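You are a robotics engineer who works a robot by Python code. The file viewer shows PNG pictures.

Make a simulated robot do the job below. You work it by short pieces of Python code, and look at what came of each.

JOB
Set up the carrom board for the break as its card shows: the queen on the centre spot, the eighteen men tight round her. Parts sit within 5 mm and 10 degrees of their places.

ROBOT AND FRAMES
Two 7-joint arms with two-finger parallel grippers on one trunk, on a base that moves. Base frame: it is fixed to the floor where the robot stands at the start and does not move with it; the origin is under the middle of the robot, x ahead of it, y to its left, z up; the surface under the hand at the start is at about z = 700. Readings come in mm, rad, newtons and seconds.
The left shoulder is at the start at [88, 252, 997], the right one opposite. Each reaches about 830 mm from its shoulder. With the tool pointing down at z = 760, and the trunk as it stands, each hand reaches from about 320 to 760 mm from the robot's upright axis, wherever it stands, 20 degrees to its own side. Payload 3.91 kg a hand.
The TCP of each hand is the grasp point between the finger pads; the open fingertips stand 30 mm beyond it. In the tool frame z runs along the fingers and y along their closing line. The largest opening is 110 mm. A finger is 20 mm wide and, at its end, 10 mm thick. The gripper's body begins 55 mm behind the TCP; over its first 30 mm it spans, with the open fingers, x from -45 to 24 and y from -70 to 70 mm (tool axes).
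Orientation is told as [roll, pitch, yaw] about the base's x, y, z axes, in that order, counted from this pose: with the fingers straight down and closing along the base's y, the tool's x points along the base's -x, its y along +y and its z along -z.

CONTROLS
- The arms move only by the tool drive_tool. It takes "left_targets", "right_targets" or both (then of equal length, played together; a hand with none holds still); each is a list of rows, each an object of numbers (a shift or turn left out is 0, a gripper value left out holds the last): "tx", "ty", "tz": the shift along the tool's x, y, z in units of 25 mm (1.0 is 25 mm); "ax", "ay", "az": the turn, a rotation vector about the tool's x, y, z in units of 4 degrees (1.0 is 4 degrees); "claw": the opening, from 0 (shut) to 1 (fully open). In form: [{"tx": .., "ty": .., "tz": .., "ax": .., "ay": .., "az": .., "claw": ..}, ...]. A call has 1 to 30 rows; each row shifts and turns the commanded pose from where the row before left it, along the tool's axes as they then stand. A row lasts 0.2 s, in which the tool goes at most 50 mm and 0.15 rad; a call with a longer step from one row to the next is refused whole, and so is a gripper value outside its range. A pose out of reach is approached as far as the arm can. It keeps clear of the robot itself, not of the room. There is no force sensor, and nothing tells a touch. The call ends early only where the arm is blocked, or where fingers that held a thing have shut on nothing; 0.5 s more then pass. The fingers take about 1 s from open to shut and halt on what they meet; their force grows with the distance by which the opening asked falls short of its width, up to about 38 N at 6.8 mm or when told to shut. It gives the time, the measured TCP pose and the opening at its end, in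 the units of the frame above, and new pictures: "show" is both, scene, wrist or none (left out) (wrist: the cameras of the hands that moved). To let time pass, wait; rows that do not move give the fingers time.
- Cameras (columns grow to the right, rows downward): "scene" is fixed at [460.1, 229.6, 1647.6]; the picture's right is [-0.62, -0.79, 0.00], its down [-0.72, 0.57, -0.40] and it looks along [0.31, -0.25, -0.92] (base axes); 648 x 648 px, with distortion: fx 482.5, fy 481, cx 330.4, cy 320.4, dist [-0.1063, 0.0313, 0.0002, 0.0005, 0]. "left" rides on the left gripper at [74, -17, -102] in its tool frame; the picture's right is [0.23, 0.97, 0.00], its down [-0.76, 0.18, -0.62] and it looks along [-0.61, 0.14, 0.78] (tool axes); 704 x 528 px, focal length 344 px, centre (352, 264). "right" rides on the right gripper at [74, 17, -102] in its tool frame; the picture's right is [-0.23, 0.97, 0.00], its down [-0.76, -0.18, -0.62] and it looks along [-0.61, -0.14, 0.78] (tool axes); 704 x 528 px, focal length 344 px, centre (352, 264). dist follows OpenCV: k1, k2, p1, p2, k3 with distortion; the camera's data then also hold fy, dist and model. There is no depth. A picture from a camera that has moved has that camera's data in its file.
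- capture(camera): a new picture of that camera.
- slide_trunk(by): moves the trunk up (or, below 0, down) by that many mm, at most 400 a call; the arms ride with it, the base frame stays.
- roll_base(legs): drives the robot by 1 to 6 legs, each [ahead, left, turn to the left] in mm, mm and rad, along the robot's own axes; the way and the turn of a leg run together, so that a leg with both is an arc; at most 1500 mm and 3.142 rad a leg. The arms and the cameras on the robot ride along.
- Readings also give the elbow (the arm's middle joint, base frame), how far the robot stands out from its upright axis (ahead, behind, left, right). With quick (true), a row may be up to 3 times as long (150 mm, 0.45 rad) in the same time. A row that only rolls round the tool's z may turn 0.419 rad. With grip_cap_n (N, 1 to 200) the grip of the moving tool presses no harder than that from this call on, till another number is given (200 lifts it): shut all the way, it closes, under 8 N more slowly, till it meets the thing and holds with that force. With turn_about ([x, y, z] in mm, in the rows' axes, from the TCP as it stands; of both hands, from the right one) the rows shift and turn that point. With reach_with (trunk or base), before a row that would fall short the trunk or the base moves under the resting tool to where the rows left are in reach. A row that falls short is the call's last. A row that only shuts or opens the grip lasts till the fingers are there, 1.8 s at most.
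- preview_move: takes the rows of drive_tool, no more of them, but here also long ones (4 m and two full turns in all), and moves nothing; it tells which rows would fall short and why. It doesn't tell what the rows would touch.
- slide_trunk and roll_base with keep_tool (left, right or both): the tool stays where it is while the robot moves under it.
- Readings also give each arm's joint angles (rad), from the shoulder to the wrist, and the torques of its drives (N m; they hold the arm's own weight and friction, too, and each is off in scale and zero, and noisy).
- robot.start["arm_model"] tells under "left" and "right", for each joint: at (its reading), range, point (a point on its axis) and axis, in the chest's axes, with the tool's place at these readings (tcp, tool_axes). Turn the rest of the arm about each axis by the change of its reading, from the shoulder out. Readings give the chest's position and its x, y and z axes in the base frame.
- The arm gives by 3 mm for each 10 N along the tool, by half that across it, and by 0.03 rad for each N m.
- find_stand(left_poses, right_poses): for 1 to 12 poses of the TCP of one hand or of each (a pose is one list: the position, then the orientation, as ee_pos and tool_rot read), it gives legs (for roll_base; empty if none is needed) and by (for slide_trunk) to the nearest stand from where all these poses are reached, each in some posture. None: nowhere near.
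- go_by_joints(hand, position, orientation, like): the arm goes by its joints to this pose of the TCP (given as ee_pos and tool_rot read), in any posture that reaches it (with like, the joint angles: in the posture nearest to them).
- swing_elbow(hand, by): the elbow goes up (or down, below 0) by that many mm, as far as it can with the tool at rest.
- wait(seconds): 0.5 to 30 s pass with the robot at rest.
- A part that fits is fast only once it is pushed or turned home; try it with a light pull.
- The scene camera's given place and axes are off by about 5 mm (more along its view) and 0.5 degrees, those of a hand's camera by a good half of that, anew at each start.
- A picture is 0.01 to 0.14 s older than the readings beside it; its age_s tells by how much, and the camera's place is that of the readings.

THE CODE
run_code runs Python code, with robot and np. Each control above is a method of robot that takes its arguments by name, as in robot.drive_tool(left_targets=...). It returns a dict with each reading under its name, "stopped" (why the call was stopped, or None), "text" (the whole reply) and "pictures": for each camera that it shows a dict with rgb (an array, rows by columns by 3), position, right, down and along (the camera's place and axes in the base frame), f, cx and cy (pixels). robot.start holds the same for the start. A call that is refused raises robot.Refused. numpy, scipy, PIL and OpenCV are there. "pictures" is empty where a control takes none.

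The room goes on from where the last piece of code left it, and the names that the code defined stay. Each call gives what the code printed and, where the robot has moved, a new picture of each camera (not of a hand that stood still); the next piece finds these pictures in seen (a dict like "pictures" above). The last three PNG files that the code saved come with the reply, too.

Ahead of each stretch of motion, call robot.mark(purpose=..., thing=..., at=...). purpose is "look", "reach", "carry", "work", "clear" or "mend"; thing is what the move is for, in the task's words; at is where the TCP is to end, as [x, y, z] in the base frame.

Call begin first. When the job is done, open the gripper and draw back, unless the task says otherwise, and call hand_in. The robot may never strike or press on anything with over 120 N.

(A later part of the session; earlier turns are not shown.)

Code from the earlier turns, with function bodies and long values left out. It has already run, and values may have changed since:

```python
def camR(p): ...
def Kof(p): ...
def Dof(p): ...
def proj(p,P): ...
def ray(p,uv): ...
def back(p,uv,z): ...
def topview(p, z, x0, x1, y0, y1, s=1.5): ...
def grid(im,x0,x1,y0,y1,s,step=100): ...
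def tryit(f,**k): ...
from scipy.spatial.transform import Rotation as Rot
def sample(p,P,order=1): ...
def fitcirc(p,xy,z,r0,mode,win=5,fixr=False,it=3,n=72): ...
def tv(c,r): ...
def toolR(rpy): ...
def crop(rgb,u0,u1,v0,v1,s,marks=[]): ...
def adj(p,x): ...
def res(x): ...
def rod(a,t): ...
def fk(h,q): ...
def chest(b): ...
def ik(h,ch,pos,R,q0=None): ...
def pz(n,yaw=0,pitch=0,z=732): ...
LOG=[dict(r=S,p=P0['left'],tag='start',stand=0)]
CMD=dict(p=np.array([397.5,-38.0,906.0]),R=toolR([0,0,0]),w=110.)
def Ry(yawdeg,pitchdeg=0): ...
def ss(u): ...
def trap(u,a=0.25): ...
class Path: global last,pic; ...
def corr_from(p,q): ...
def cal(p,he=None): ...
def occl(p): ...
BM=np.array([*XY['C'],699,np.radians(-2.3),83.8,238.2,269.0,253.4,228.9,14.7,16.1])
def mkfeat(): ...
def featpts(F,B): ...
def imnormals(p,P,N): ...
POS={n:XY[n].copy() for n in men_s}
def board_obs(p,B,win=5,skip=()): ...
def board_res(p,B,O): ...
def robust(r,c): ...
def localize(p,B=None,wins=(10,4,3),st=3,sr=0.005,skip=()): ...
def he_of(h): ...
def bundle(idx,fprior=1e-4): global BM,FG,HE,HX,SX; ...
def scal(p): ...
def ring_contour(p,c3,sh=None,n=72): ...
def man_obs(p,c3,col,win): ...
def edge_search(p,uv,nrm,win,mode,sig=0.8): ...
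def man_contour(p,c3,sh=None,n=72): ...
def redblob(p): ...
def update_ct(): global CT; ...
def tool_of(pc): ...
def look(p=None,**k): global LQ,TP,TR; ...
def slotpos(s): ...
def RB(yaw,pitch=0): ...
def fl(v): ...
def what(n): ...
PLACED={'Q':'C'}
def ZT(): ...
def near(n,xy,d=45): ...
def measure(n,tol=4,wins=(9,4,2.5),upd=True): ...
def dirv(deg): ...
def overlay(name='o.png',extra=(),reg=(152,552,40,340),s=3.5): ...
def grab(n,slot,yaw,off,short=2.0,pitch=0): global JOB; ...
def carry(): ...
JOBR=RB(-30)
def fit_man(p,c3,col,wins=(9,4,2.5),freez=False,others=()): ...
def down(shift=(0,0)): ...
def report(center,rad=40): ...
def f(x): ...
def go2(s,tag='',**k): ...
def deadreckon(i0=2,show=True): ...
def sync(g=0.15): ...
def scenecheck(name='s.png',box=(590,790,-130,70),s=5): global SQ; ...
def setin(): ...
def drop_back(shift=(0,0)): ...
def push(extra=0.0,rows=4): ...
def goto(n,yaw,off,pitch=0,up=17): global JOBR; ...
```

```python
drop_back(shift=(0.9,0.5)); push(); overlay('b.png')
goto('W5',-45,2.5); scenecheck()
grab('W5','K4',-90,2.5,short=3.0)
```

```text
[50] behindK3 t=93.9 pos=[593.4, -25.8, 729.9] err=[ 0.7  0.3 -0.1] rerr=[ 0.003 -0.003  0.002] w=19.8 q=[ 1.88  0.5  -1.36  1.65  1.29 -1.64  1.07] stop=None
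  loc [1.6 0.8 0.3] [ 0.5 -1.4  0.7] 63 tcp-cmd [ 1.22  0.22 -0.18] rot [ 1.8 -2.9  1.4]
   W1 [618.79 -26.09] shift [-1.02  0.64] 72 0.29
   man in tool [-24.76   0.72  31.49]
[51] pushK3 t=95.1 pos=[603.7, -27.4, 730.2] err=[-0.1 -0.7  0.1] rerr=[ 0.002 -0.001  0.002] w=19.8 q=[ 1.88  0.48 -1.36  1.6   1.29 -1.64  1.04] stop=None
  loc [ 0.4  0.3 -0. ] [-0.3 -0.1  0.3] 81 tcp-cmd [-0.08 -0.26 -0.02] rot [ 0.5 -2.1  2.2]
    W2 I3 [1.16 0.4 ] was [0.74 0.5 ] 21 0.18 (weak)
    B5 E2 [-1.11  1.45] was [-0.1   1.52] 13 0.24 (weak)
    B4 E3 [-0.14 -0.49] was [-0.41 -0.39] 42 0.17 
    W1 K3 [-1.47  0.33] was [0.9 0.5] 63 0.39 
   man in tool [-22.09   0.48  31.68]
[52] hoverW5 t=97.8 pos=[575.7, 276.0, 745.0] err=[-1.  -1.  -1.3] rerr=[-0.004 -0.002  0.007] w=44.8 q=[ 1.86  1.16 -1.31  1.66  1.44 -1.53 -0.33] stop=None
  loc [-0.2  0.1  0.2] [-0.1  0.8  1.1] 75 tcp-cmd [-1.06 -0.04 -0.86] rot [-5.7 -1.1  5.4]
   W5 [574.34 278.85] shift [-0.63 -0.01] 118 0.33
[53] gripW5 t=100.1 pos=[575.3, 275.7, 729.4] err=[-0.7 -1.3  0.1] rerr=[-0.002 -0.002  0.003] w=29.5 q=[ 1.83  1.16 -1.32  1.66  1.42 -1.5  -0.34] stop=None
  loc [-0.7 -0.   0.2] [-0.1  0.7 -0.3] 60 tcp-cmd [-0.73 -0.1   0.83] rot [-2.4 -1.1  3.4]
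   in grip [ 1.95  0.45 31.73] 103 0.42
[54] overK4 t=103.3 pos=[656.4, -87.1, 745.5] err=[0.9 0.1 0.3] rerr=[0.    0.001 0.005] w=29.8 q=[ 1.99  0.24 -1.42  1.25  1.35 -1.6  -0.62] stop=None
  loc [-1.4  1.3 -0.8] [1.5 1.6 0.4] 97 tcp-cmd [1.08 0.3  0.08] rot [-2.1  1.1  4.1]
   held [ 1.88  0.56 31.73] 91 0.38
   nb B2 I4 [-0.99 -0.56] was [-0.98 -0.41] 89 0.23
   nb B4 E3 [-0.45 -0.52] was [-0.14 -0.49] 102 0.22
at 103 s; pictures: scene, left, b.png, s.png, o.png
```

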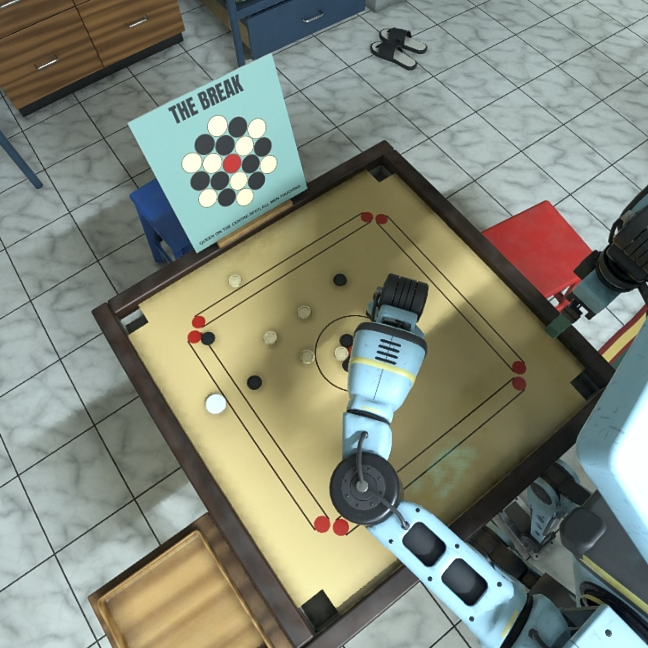

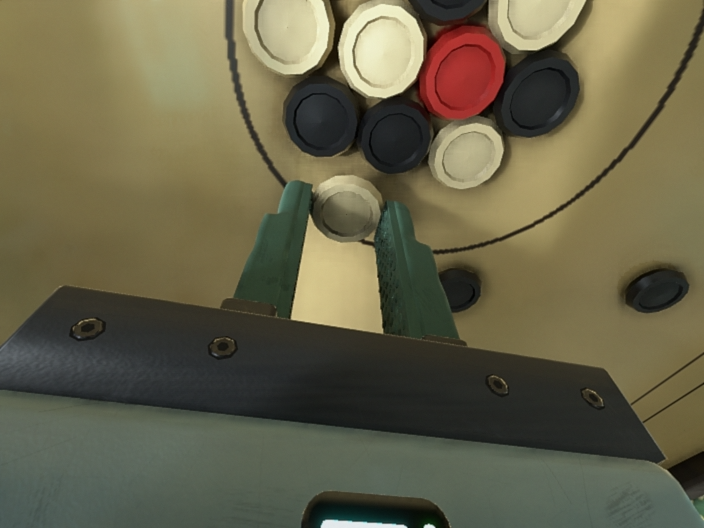

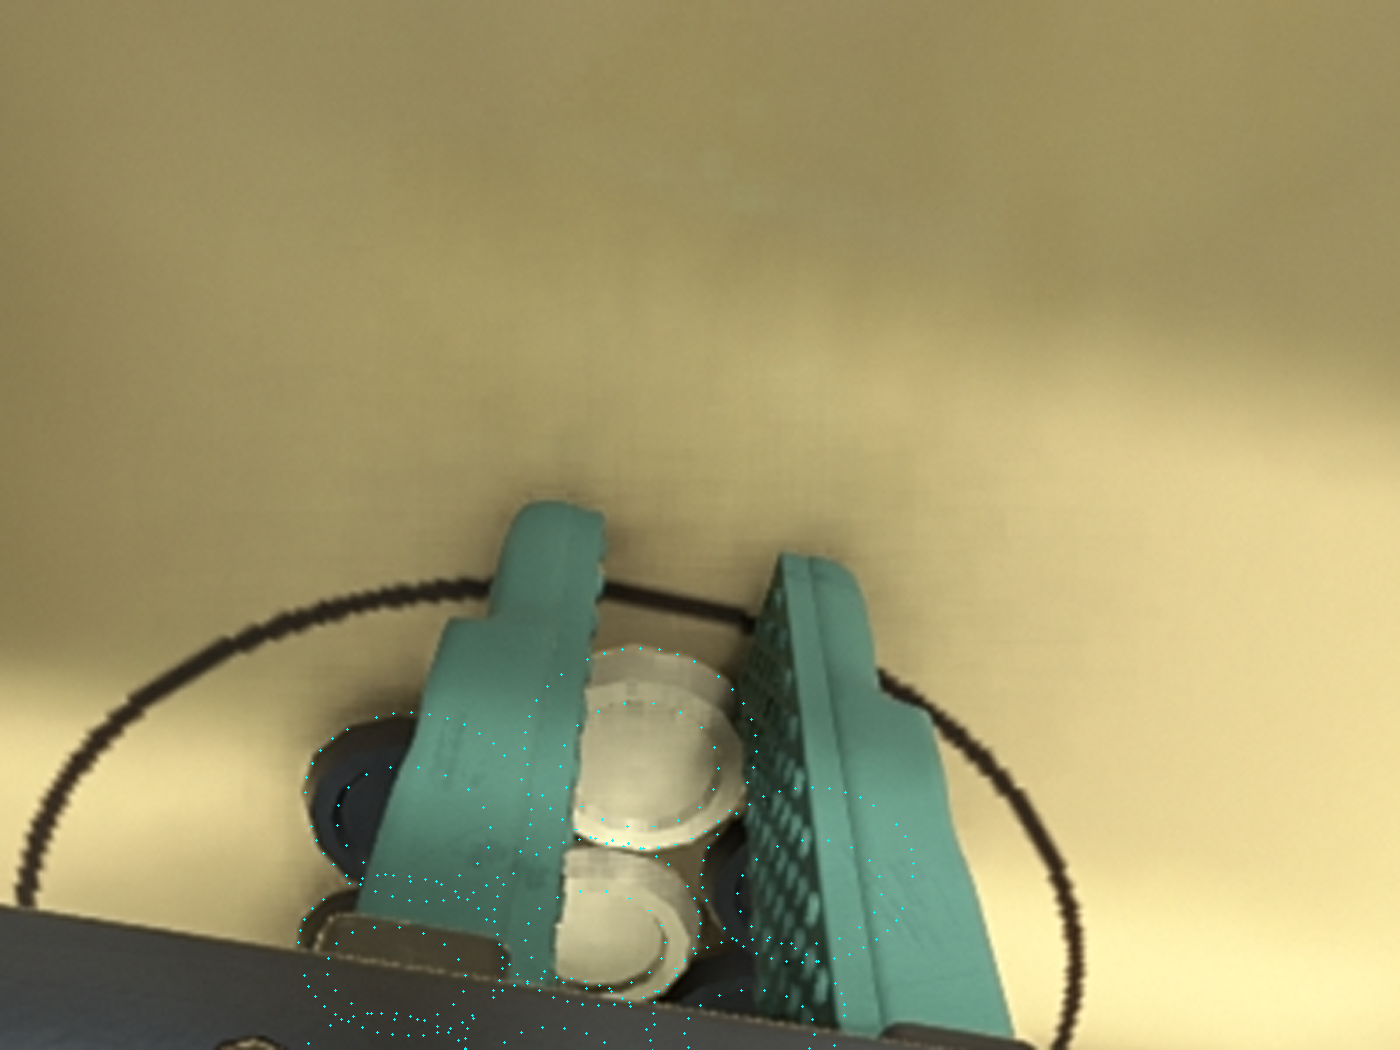

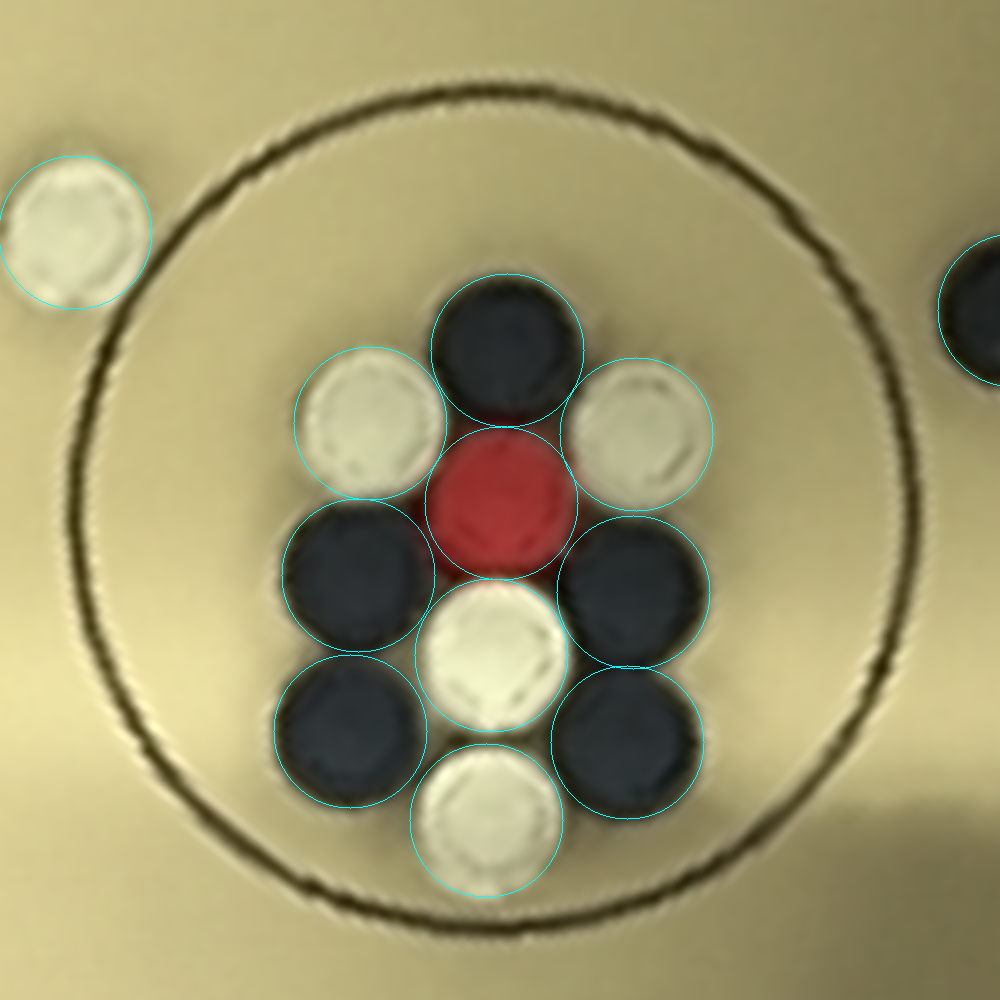

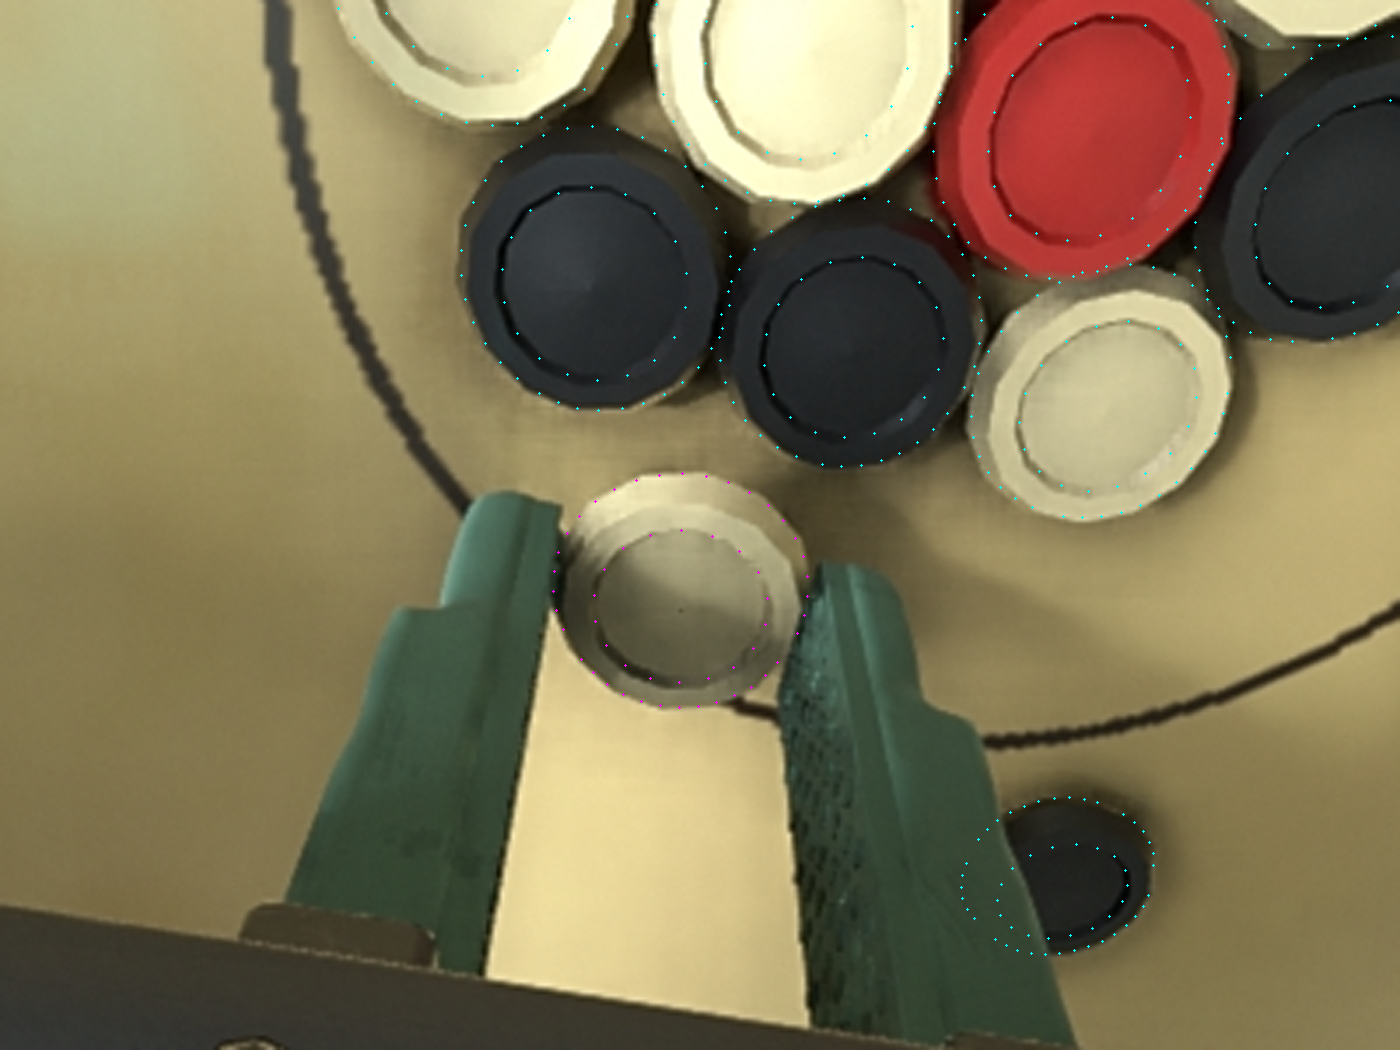

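```python
down(shift=(-0.6,0.0)); setin()
sync(); g=CMD['p'].copy(); e=g+[25,-15,50]
robot.mark(purpose="clear",thing="a white man",at=fl(e))
Path().add(g+[0,0,6]).add(g+[0,0,18]).line(e,3,w=45).go('lift'); look()
far=[pz(n) for n in ['C','B9','B8','B6','B7','W7','W8']]
for name,k in [('far',dict(left_poses=far)),('far+W9 0',dict(left_poses=far+[pz('W9')])),('far+W9 15',dict(left_poses=far+[pz('W9',0,-0.26)])),('far+W9 30',dict(left_poses=far+[pz('W9',0,-0.52)])),
   ('W7',dict(left_poses=[pz('W7')])),('W8',dict(left_poses=[pz('W8')])),('B8',dict(left_poses=[pz('B8')])),('B9',dict(left_poses=[pz('B9')])),('B7',dict(left_poses=[pz('B7')]))]+[(str((x_,y_)),dict(left_poses=[[x_,y_,732,0,0,0]])) for x_ in (850,880,910,940) for y_ in (0,150,300)]:
    print(name,tryit(robot.find_stand,**k).replace('\n',' '))
```

```text
[55] downK4 t=104.1 pos=[654.7, -86.6, 730.5] err=[-0.2  0.6  0. ] rerr=[-0.001  0.001  0.004] w=29.8 q=[ 1.96  0.24 -1.43  1.25  1.33 -1.58 -0.62] stop=None
  loc [-0.7  0.1  1.3] [-0.7 -0.7  0.2] 90 tcp-cmd [0.46 1.09 0.14] rot [-2.6 -0.7  4.6]
   held [ 1.9   0.52 31.73] 94 0.31 to target [-0.43  2.05 -0.44]
[56] setK4 t=105.0 pos=[655.1, -84.2, 729.5] err=[ 0.4  0.4 -0.6] rerr=[-0.004 -0.001 -0.003] w=36.4 q=[ 1.96  0.25 -1.43  1.25  1.33 -1.58 -0.63] stop=None
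  loc [-0.7  0.8 -0.4] [ 0.1 -0.1  0.5] 83 tcp-cmd [ 0.53  1.28 -0.44] rot [-4.1  0.4 -3.8]
    B2 I4 [-0.64  0.1 ] was [-0.98 -0.41] 75 0.19 
    B4 E3 [-0.43 -0.55] was [-0.14 -0.49] 96 0.2 
    W5 K4 [-0.15  0.53] was [-0.6  0. ] 94 0.44 
[57] lift t=106.4 pos=[678.3, -98.3, 778.9] err=[-1.5  1.1 -1.2] rerr=[-0.005  0.001 -0.003] w=44.7 q=[ 2.04  0.16 -1.38  1.1   1.36 -1.64 -0.7 ] stop=None
  loc [-0.5  1.7 -1. ] [ 0.9 -0.7  1.2] 139 tcp-cmd [-0.23  1.89 -2.06] rot [-2.3  1.7 -1.5]
far legs: [[75.0, 75.0, 0.0], [0.0, 0.0, -0.524]] by: 0.0
far+W9 0 legs: None by: None
far+W9 15 legs: [[150.0, 150.0, 0.0], [0.0, 0.0, -0.524]] by: 100.0
far+W9 30 legs: [[150.0, 150.0, 0.0], [0.0, 0.0, -0.524]] by: 100.0
W7 legs: [[75.0, 75.0, 0.0], [0.0, 0.0, -0.524]] by: 0.0
W8 legs: [[75.0, 75.0, 0.0], [0.0, 0.0, -0.524]] by: 0.0
B8 legs: [[0.0, 0.0, -1.047]] by: -100.0
B9 legs: [[150.0, 150.0, 0.0], [0.0, 0.0, -0.262]] by: 0.0
B7 legs: [[75.0, 75.0, 0.0], [0.0, 0.0, -0.262]] by: 0.0
(850, 0) legs: [[75.0, 75.0, 0.0], [0.0, 0.0, -0.524]] by: 0.0
(850, 150) legs: [[150.0, 150.0, 0.0], [0.0, 0.0, -0.262]] by: 0.0
(850, 300) legs: [[150.0, 150.0, 0.0], [0.0, 0.0, -0.262]] by: 0.0
(880, 0) legs: [[75.0, 75.0, 0.0], [0.0, 0.0, -1.047]] by: 100.0
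(880, 150) legs: [[150.0, 150.0, 0.0], [0.0, 0.0, -0.524]] by: 100.0
(880, 300) legs: [[150.0, 150.0, 0.0], [0.0, 0.0, -0.262]] by: 0.0
(910, 0) legs: [[75.0, 75.0, 0.0], [0.0, 0.0, -1.047]] by: 100.0
(910, 150) legs: [[150.0, 150.0, 0.0], [0.0, 0.0, -0.524]] by: 100.0
(910, 300) legs: [[150.0, 150.0, 0.0], [0.0, 0.0, -0.262]] by: 0.0
(940, 0) legs: [[75.0, 75.0, 0.0], [0.0, 0.0, -1.047]] by: 100.0
(940, 150) legs: [[150.0, 150.0, 0.0], [0.0, 0.0, -0.524]] by: 100.0
(940, 300) legs: [[150.0, 150.0, 0.0], [0.0, 0.0, -0.262]] by: 0.0
at 106 s; pictures: scene, left, o.png
```

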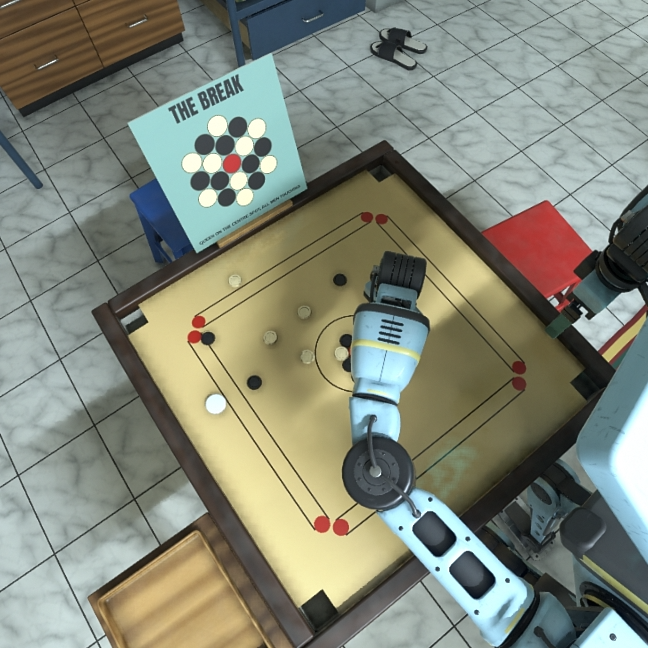

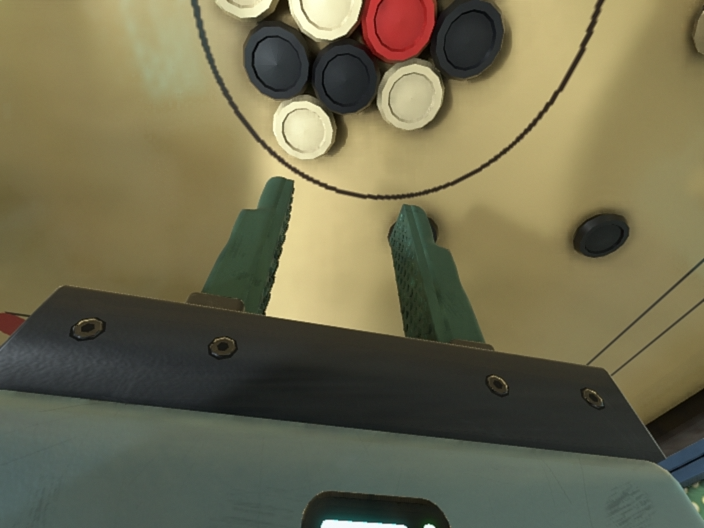

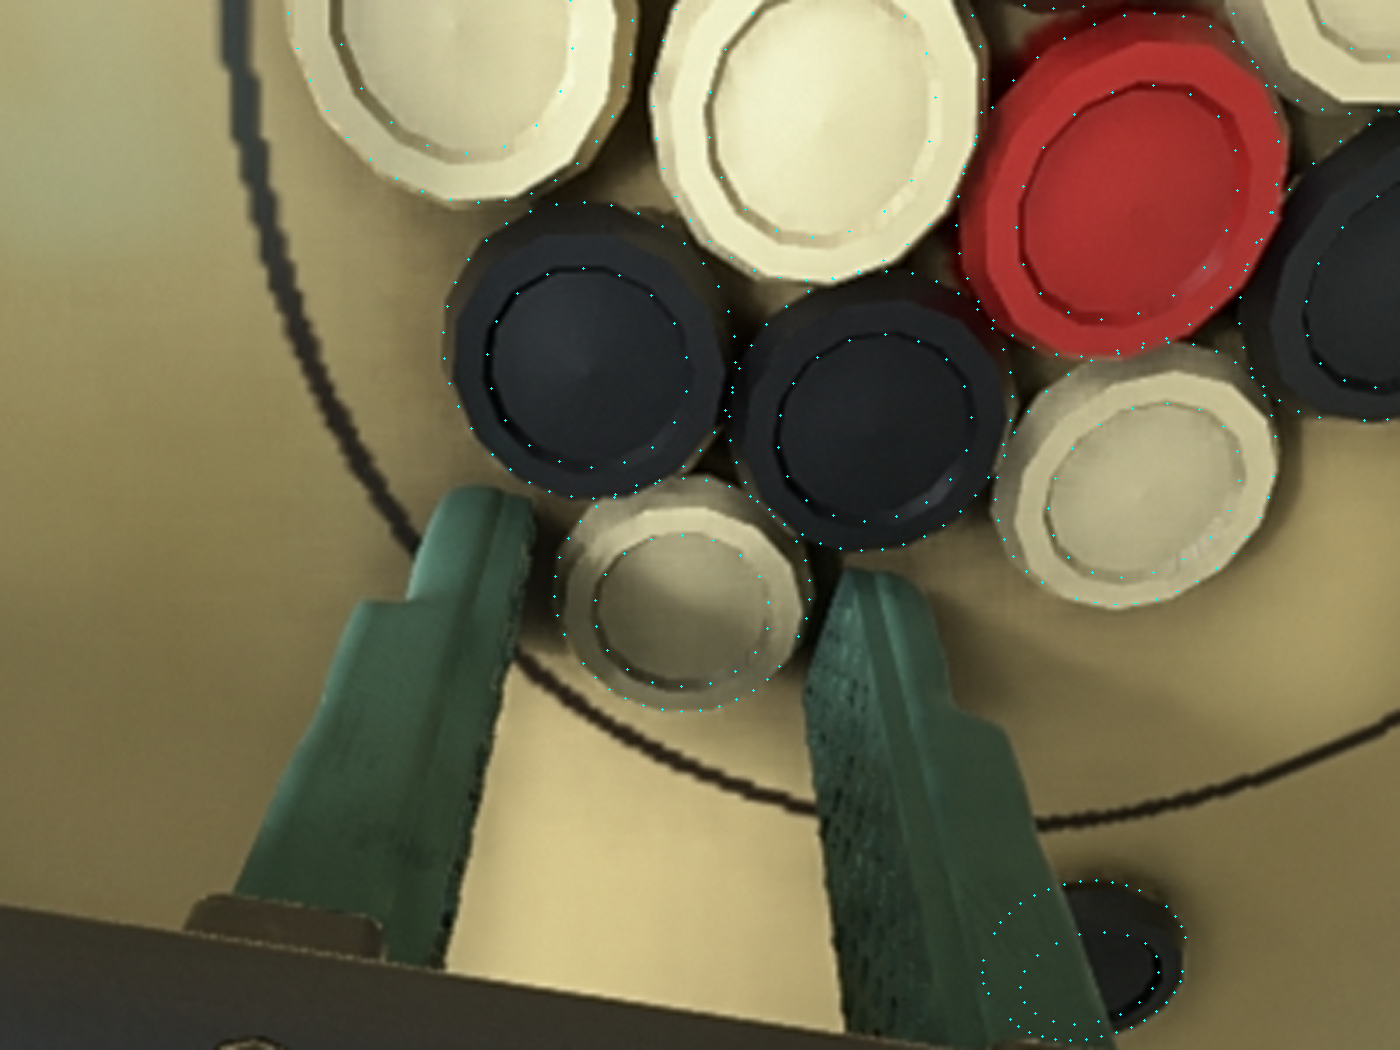

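```python
robot.mark(purpose="reach",thing="a black man",at=fl(np.r_[POS['B6'],ZT()]))
r=robot.roll_base(legs=[[76,109,-0.524]],keep_tool='left'); print(r['text']); last=r; STAND=2
pic=robot.capture(camera='left')['pictures']['left']; LOG.append(dict(r=r,p=pic,tag='standB',stand=2,cmd=dict(CMD))); IB=len(LOG)-1
look()
```

```text
time_s: 111.4
left_ee_pos: [676.0, -101.5, 778.4]
left_tool_rot: [0.003, 0.0, -1.619]
left_width: 44.7
left_joint angles: [1.908, 0.904, -1.311, 2.039, 1.422, -1.677, 0.012]
left_joint torques: [13.37, 2.82, 8.0, 1.88, 0.08, -0.05, -0.01]
left_elbow: [662.8, 203.0, 938.7]
right_ee_pos: [431.6, -393.3, 974.7]
right_tool_rot: [0.0, 0.0, -0.528]
right_width: 109.9
right_joint angles: [2.243, 0.579, -1.068, 2.068, 1.878, -2.009, 1.567]
right_joint torques: [15.2, -0.09, 6.14, -3.77, 0.02, 0.04, 0.14]
right_elbow: [268.0, -613.5, 1025.4]
trunk travel left (down, up): [-257.0, 257.0]
robot x, y, heading: [149.4, -69.2, -0.53]
stands out: [535.0, 321.0, 566.0, 487.0]
chest position: [209.1, -103.1, 1009.5]
chest axes: [[0.7004, -0.4079, -0.5857], [0.5032, 0.8642, -0.0001], [0.5062, -0.2946, 0.8105]]
  loc [-0.7  1.4 -0.8] [ 0.7 -0.5  1. ] 130 tcp-cmd [-2.32 -1.23 -1.77] rot [ 0.3 -2.8 -6.4]
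at 111 s; pictures: scene, right
```

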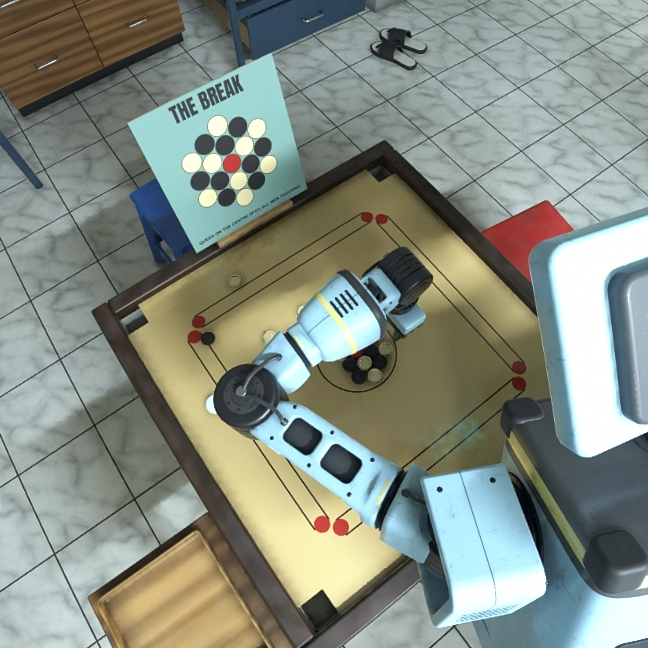

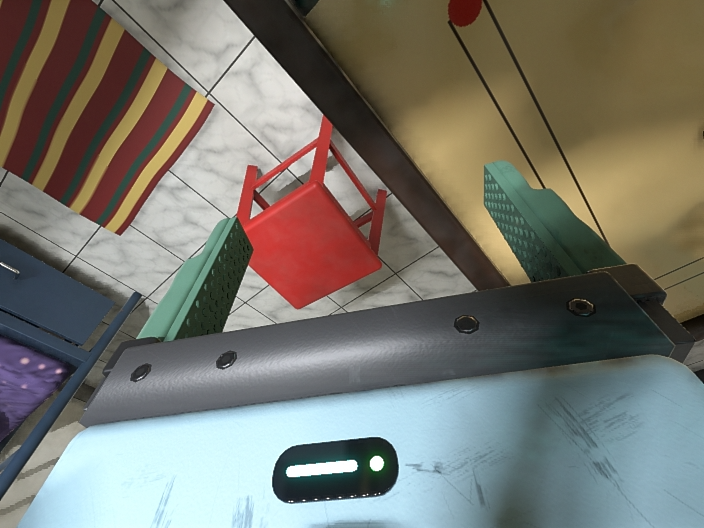

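```python
def sync(g=None):
    if g is None: g=max(0.15,1/(len(LOG)-IB+0.4))
    CMD['p']=CMD['p']+g*(TP-CMD['p']); Rm=Rot.from_matrix(np.array([TR,toolR(last['left_tool_rot'])])).mean().as_matrix()
    CMD['R']=Rot.from_rotvec(0.7*g*Rot.from_matrix(Rm@CMD['R'].T).as_rotvec()).as_matrix()@CMD['R']
PUSHD=23.0
def push(rows=4):
    n,slot,Rp,d=[JOB[k] for k in ('n','slot','R','d')]
    pd=10.55+np.sqrt(15.3**2-(last['left_width']/2)**2)
    e=np.r_[JOB['tgt'][:2],BM[2]+31.6]-d*pd-Rp@[0,0.5,0]; err=TP-CMD['p']; sync(); e=e-0.3*(err-d*(err@d))
    robot.mark(purpose="work",thing=what(n),at=fl(e))
    Path().line(e,rows).go('push'+slot); PLACED[n]=slot; POS[n]=JOB['tgt'][:2].copy(); look(); report(JOB['tgt'])
    left=(JOB['tgt'][:2]-POS[n])@d[:2]; print('   man in tool',(TR.T@(np.r_[POS[n],BM[2]]-TP)).round(2),'left',round(left,2))
    if 1.0<left<4:
        Path().line(CMD['p']+d*left,2).go('push2'+slot); POS[n]=JOB['tgt'][:2].copy(); look(); report(JOB['tgt'])
    overlay()
sync(); JOBR=RB(-70); t=np.r_[POS['B6'],ZT()]-JOBR@[4,0,0]
Path().fly(t+[0,0,17],JOBR,w=45,bump=3).go('hoverB6'); look()
grab('B6','E4',-60,4,short=8.5)
```

```text
[59] hoverB6 t=112.7 pos=[726.7, -140.4, 746.2] err=[-2.4 -3.8 -0.1] rerr=[-0.    -0.003 -0.006] w=44.7 q=[ 1.87  0.77 -1.31  1.76  1.34 -1.64  0.22] stop=None
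  loc [-0.2  0.7  0.3] [-1.   1.4  0.5] 104 tcp-cmd [-1.53 -1.81 -0.32] rot [-3.2 -1.6 -4.5]
   B6 [ 727.78 -132.79] shift [-0.13 -0.03] 134 0.19
[60] gripB6 t=115.1 pos=[727.8, -139.9, 729.5] err=[-1.2 -3.3  0.2] rerr=[ 0.001 -0.002 -0.004] w=29.3 q=[ 1.84  0.77 -1.32  1.75  1.32 -1.61  0.21] stop=None
  loc [-0.2  0.6  0.1] [-1.3  0.6  0.5] 87 tcp-cmd [-0.6  -0.7   0.58] rot [-0.8  0.4 -3. ]
   in grip [ 4.48  0.42 31.48] 103 0.2
[61] overE4 t=116.8 pos=[690.8, -95.8, 743.5] err=[-1.9 -0.6 -1.4] rerr=[ 0.001 -0.005 -0.002] w=29.3 q=[ 1.82  0.91 -1.31  1.99  1.35 -1.63  0.48] stop=None
  loc [-0.3 -0.4 -0.1] [-1.3 -0.   0.1] 112 tcp-cmd [-2.31  0.2  -1.48] rot [-0.6 -3.8 -0.7]
   held [ 4.44  0.42 31.48] 78 0.29
   nb W3 I5 [-0.24 -0.12] was [-0.42  0.1 ] 103 0.4
   nb B2 I4 [-0.67  0.23] was [-0.64  0.1 ] 86 0.28
   nb W5 K4 [-0.14  0.59] was [-0.15  0.53] 101 0.38
at 117 s; pictures: scene, left, o.png
```

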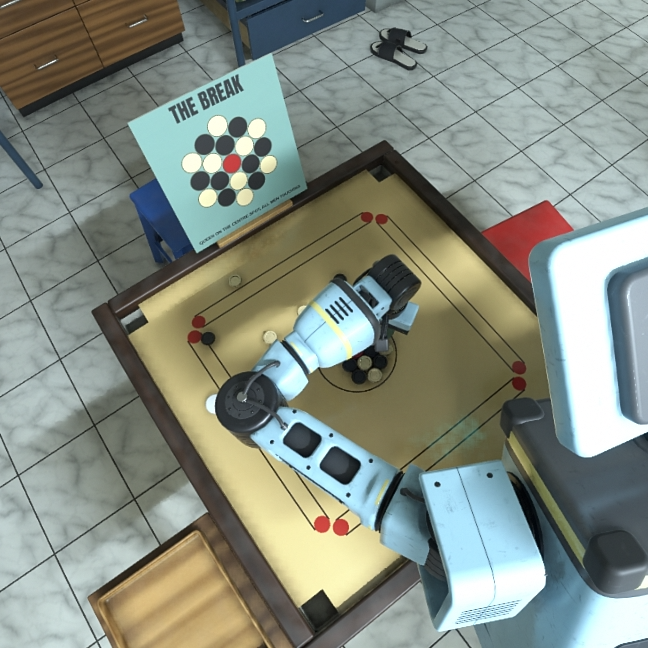

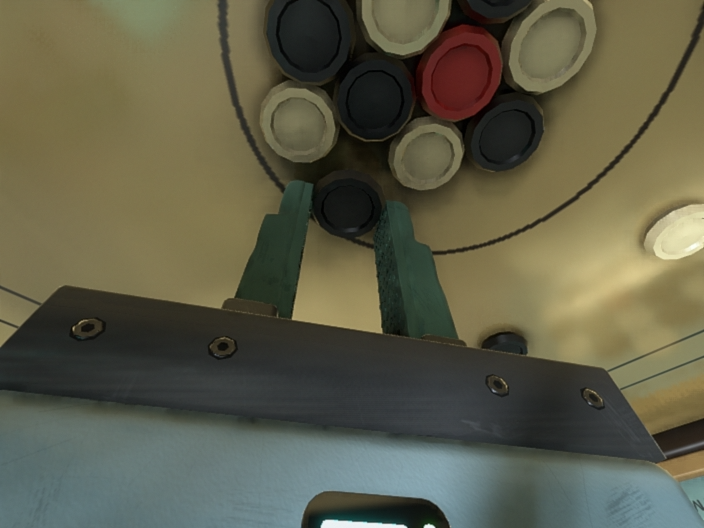

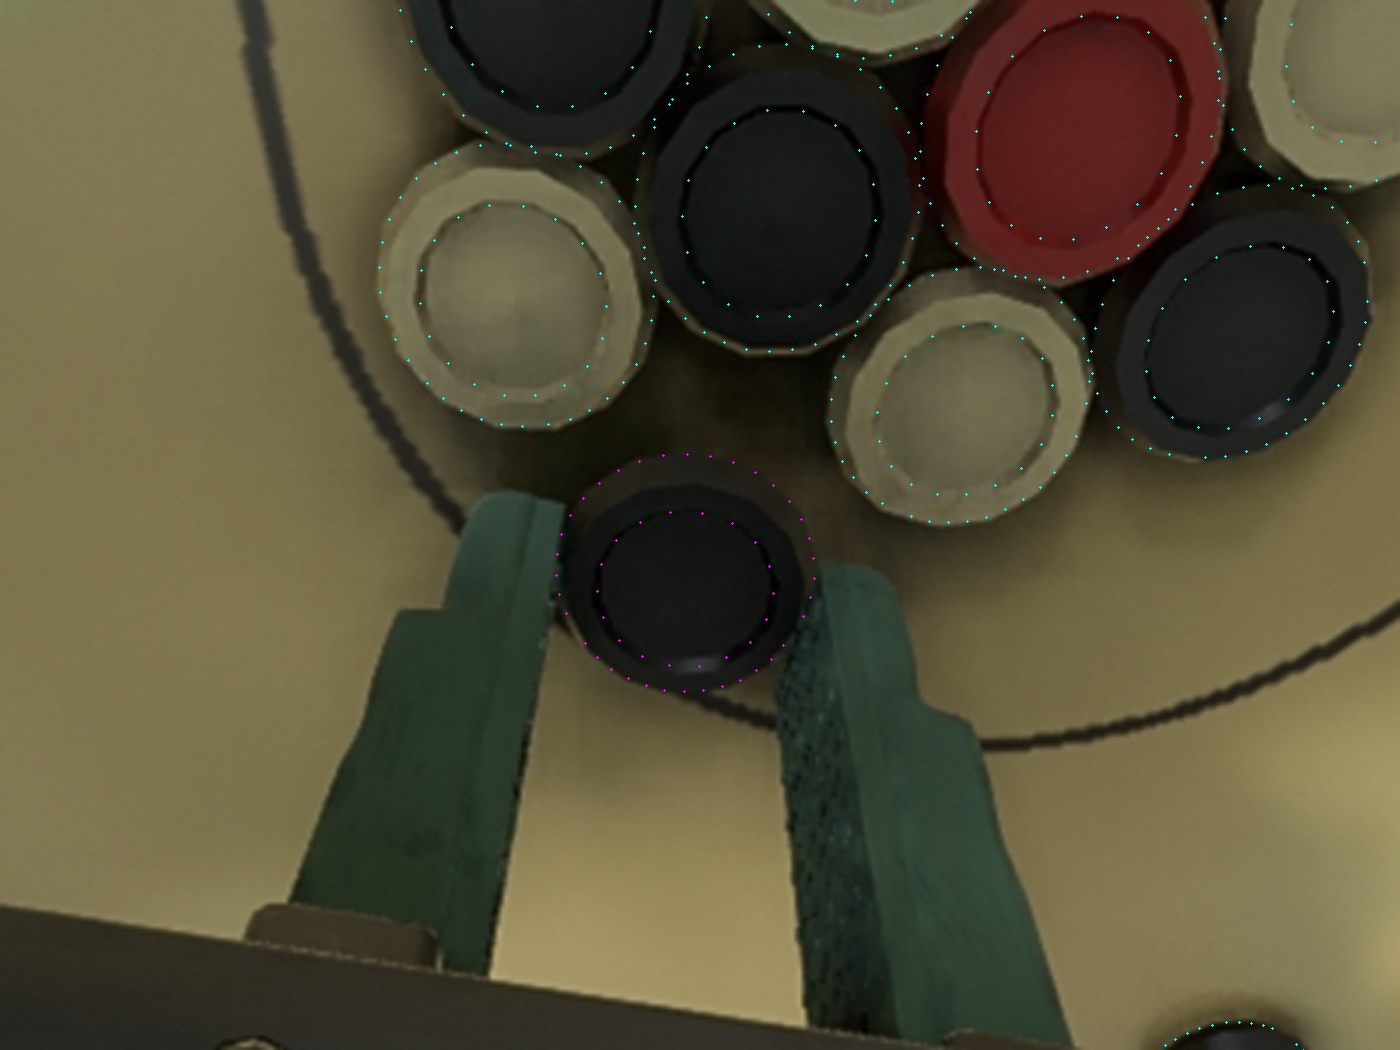

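```python
report(slotpos('I4'),45); sync(0.25)
drop_back(shift=(-0.4,0.2)); push(); overlay('b.png')
goto('B8',-45,2.5); scenecheck()
grab('B8','E5',-30,2.5,short=3.0)
```

```text
Q C [ 0.75 -0.15] was [ 0.21 -0.26] 73 0.2 
    W3 I5 [-0.24 -0.12] was [-0.42  0.1 ] 103 0.39 
    B2 I4 [-0.68  0.24] was [-0.64  0.1 ] 87 0.26 
    W2 I3 [1.06 0.16] was [0.74 0.5 ] 49 0.33 
    B4 E3 [-0.36 -0.54] was [-0.43 -0.55] 75 0.29 
    W5 K4 [-0.14  0.58] was [-0.15  0.53] 101 0.4 
[62] behindE4 t=120.0 pos=[700.9, -115.5, 729.3] err=[-1.3 -1.4 -0.7] rerr=[ 0.002 -0.002 -0.003] w=19.3 q=[ 1.81  0.85 -1.32  1.9   1.32 -1.62  0.45] stop=None
  loc [-1.7  0.4  0.7] [-0.3 -0.7  0.6] 90 tcp-cmd [-0.28 -0.08 -0.15] rot [-0.2 -0.8 -1.1]
   B6 [690.6  -91.74] shift [ 0.02 -0.92] 75 0.25
   man in tool [25.16  0.28 31.42]
[63] pushE4 t=121.0 pos=[695.1, -104.1, 730.1] err=[-1.6 -0.8  0. ] rerr=[-0.    -0.003 -0.002] w=19.3 q=[ 1.8   0.88 -1.31  1.94  1.32 -1.61  0.46] stop=None
  loc [-0.3  0.4 -0. ] [-0.6 -0.4  0.4] 91 tcp-cmd [ 0.43 -0.64  0.02] rot [ 0.3 -1.8 -2.4]
    W3 I5 [-0.32 -0.08] was [-0.24 -0.12] 105 0.38 
    B2 I4 [-0.69  0.14] was [-0.68  0.24] 81 0.32 
    W5 K4 [-0.16  0.56] was [-0.14  0.58] 106 0.45 
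    B6 E4 [ 0.66 -1.96] was [-0.4  0.2] 63 0.16 
   man in tool [20.81  0.1  31.64] left 2.41
[64] push2E4 t=121.7 pos=[696.6, -101.2, 730.2] err=[1.  0.  0.1] rerr=[ 0.002 -0.002 -0.002] w=19.3 q=[ 1.8   0.89 -1.31  1.95  1.32 -1.61  0.46] stop=None
  loc [-0.1  0.5  0.2] [0.5 0.  0.2] 93 tcp-cmd [ 0.68 -0.55 -0.08] rot [ 1.4 -1.7 -2.5]
    W3 I5 [-0.22 -0.01] was [-0.32 -0.08] 100 0.38 
    B2 I4 [-0.7   0.05] was [-0.69  0.14] 81 0.3 
    W5 K4 [-0.14  0.51] was [-0.16  0.56] 100 0.37 
    B6 E4 [-0.12  0.32] was [-0.4  0.2] 57 0.19 
[65] hoverB8 t=123.6 pos=[842.5, -115.0, 747.6] err=[ 0.3 -1.3  1.3] rerr=[-0.003  0.003 -0.002] w=45.0 q=[ 1.91  0.72 -1.26  1.32  1.34 -1.62  0.26] stop=None
  loc [-1.  -0.2 -0.9] [-1.4  2.4  0.7] 80 tcp-cmd [ 1.38 -0.59  1.39] rot [-5.7  2.6 -3.2]
   B8 [ 840.75 -111.04] shift [0.28 0.78] 133 0.19
[66] gripB8 t=126.0 pos=[842.2, -114.1, 729.9] err=[-0.2 -1.2  0.6] rerr=[ 0.001  0.001 -0.005] w=29.5 q=[ 1.89  0.72 -1.3   1.31  1.33 -1.58  0.26] stop=None
  loc [-0.4  0.2 -0.6] [0.3 0.5 0.3] 58 tcp-cmd [-0.19  0.1   0.79] rot [-0.6  1.  -1.6]
   in grip [ 2.27  0.45 31.69] 100 0.21
[67] overE5 t=127.6 pos=[736.4, -64.0, 746.7] err=[-2.2 -2.2  1.6] rerr=[ 0.001  0.    -0.001] w=29.5 q=[ 1.81  0.98 -1.26  1.88  1.37 -1.62  0.82] stop=None
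  loc [-0.8 -1.1 -0.7] [-0.3 -1.3 -1. ] 106 tcp-cmd [-0.76 -0.92  0.67] rot [-1.6 -1.5 -0.3]
   held [ 2.2   0.47 31.69] 81 0.17
   nb B1 I0 [0.17 0.01] was [ 0.06 -0.14] 92 0.23
   nb W3 I5 [-0.33  0.2 ] was [-0.22 -0.01] 97 0.55
at 128 s; pictures: scene, left, b.png, s.png, o.png
```

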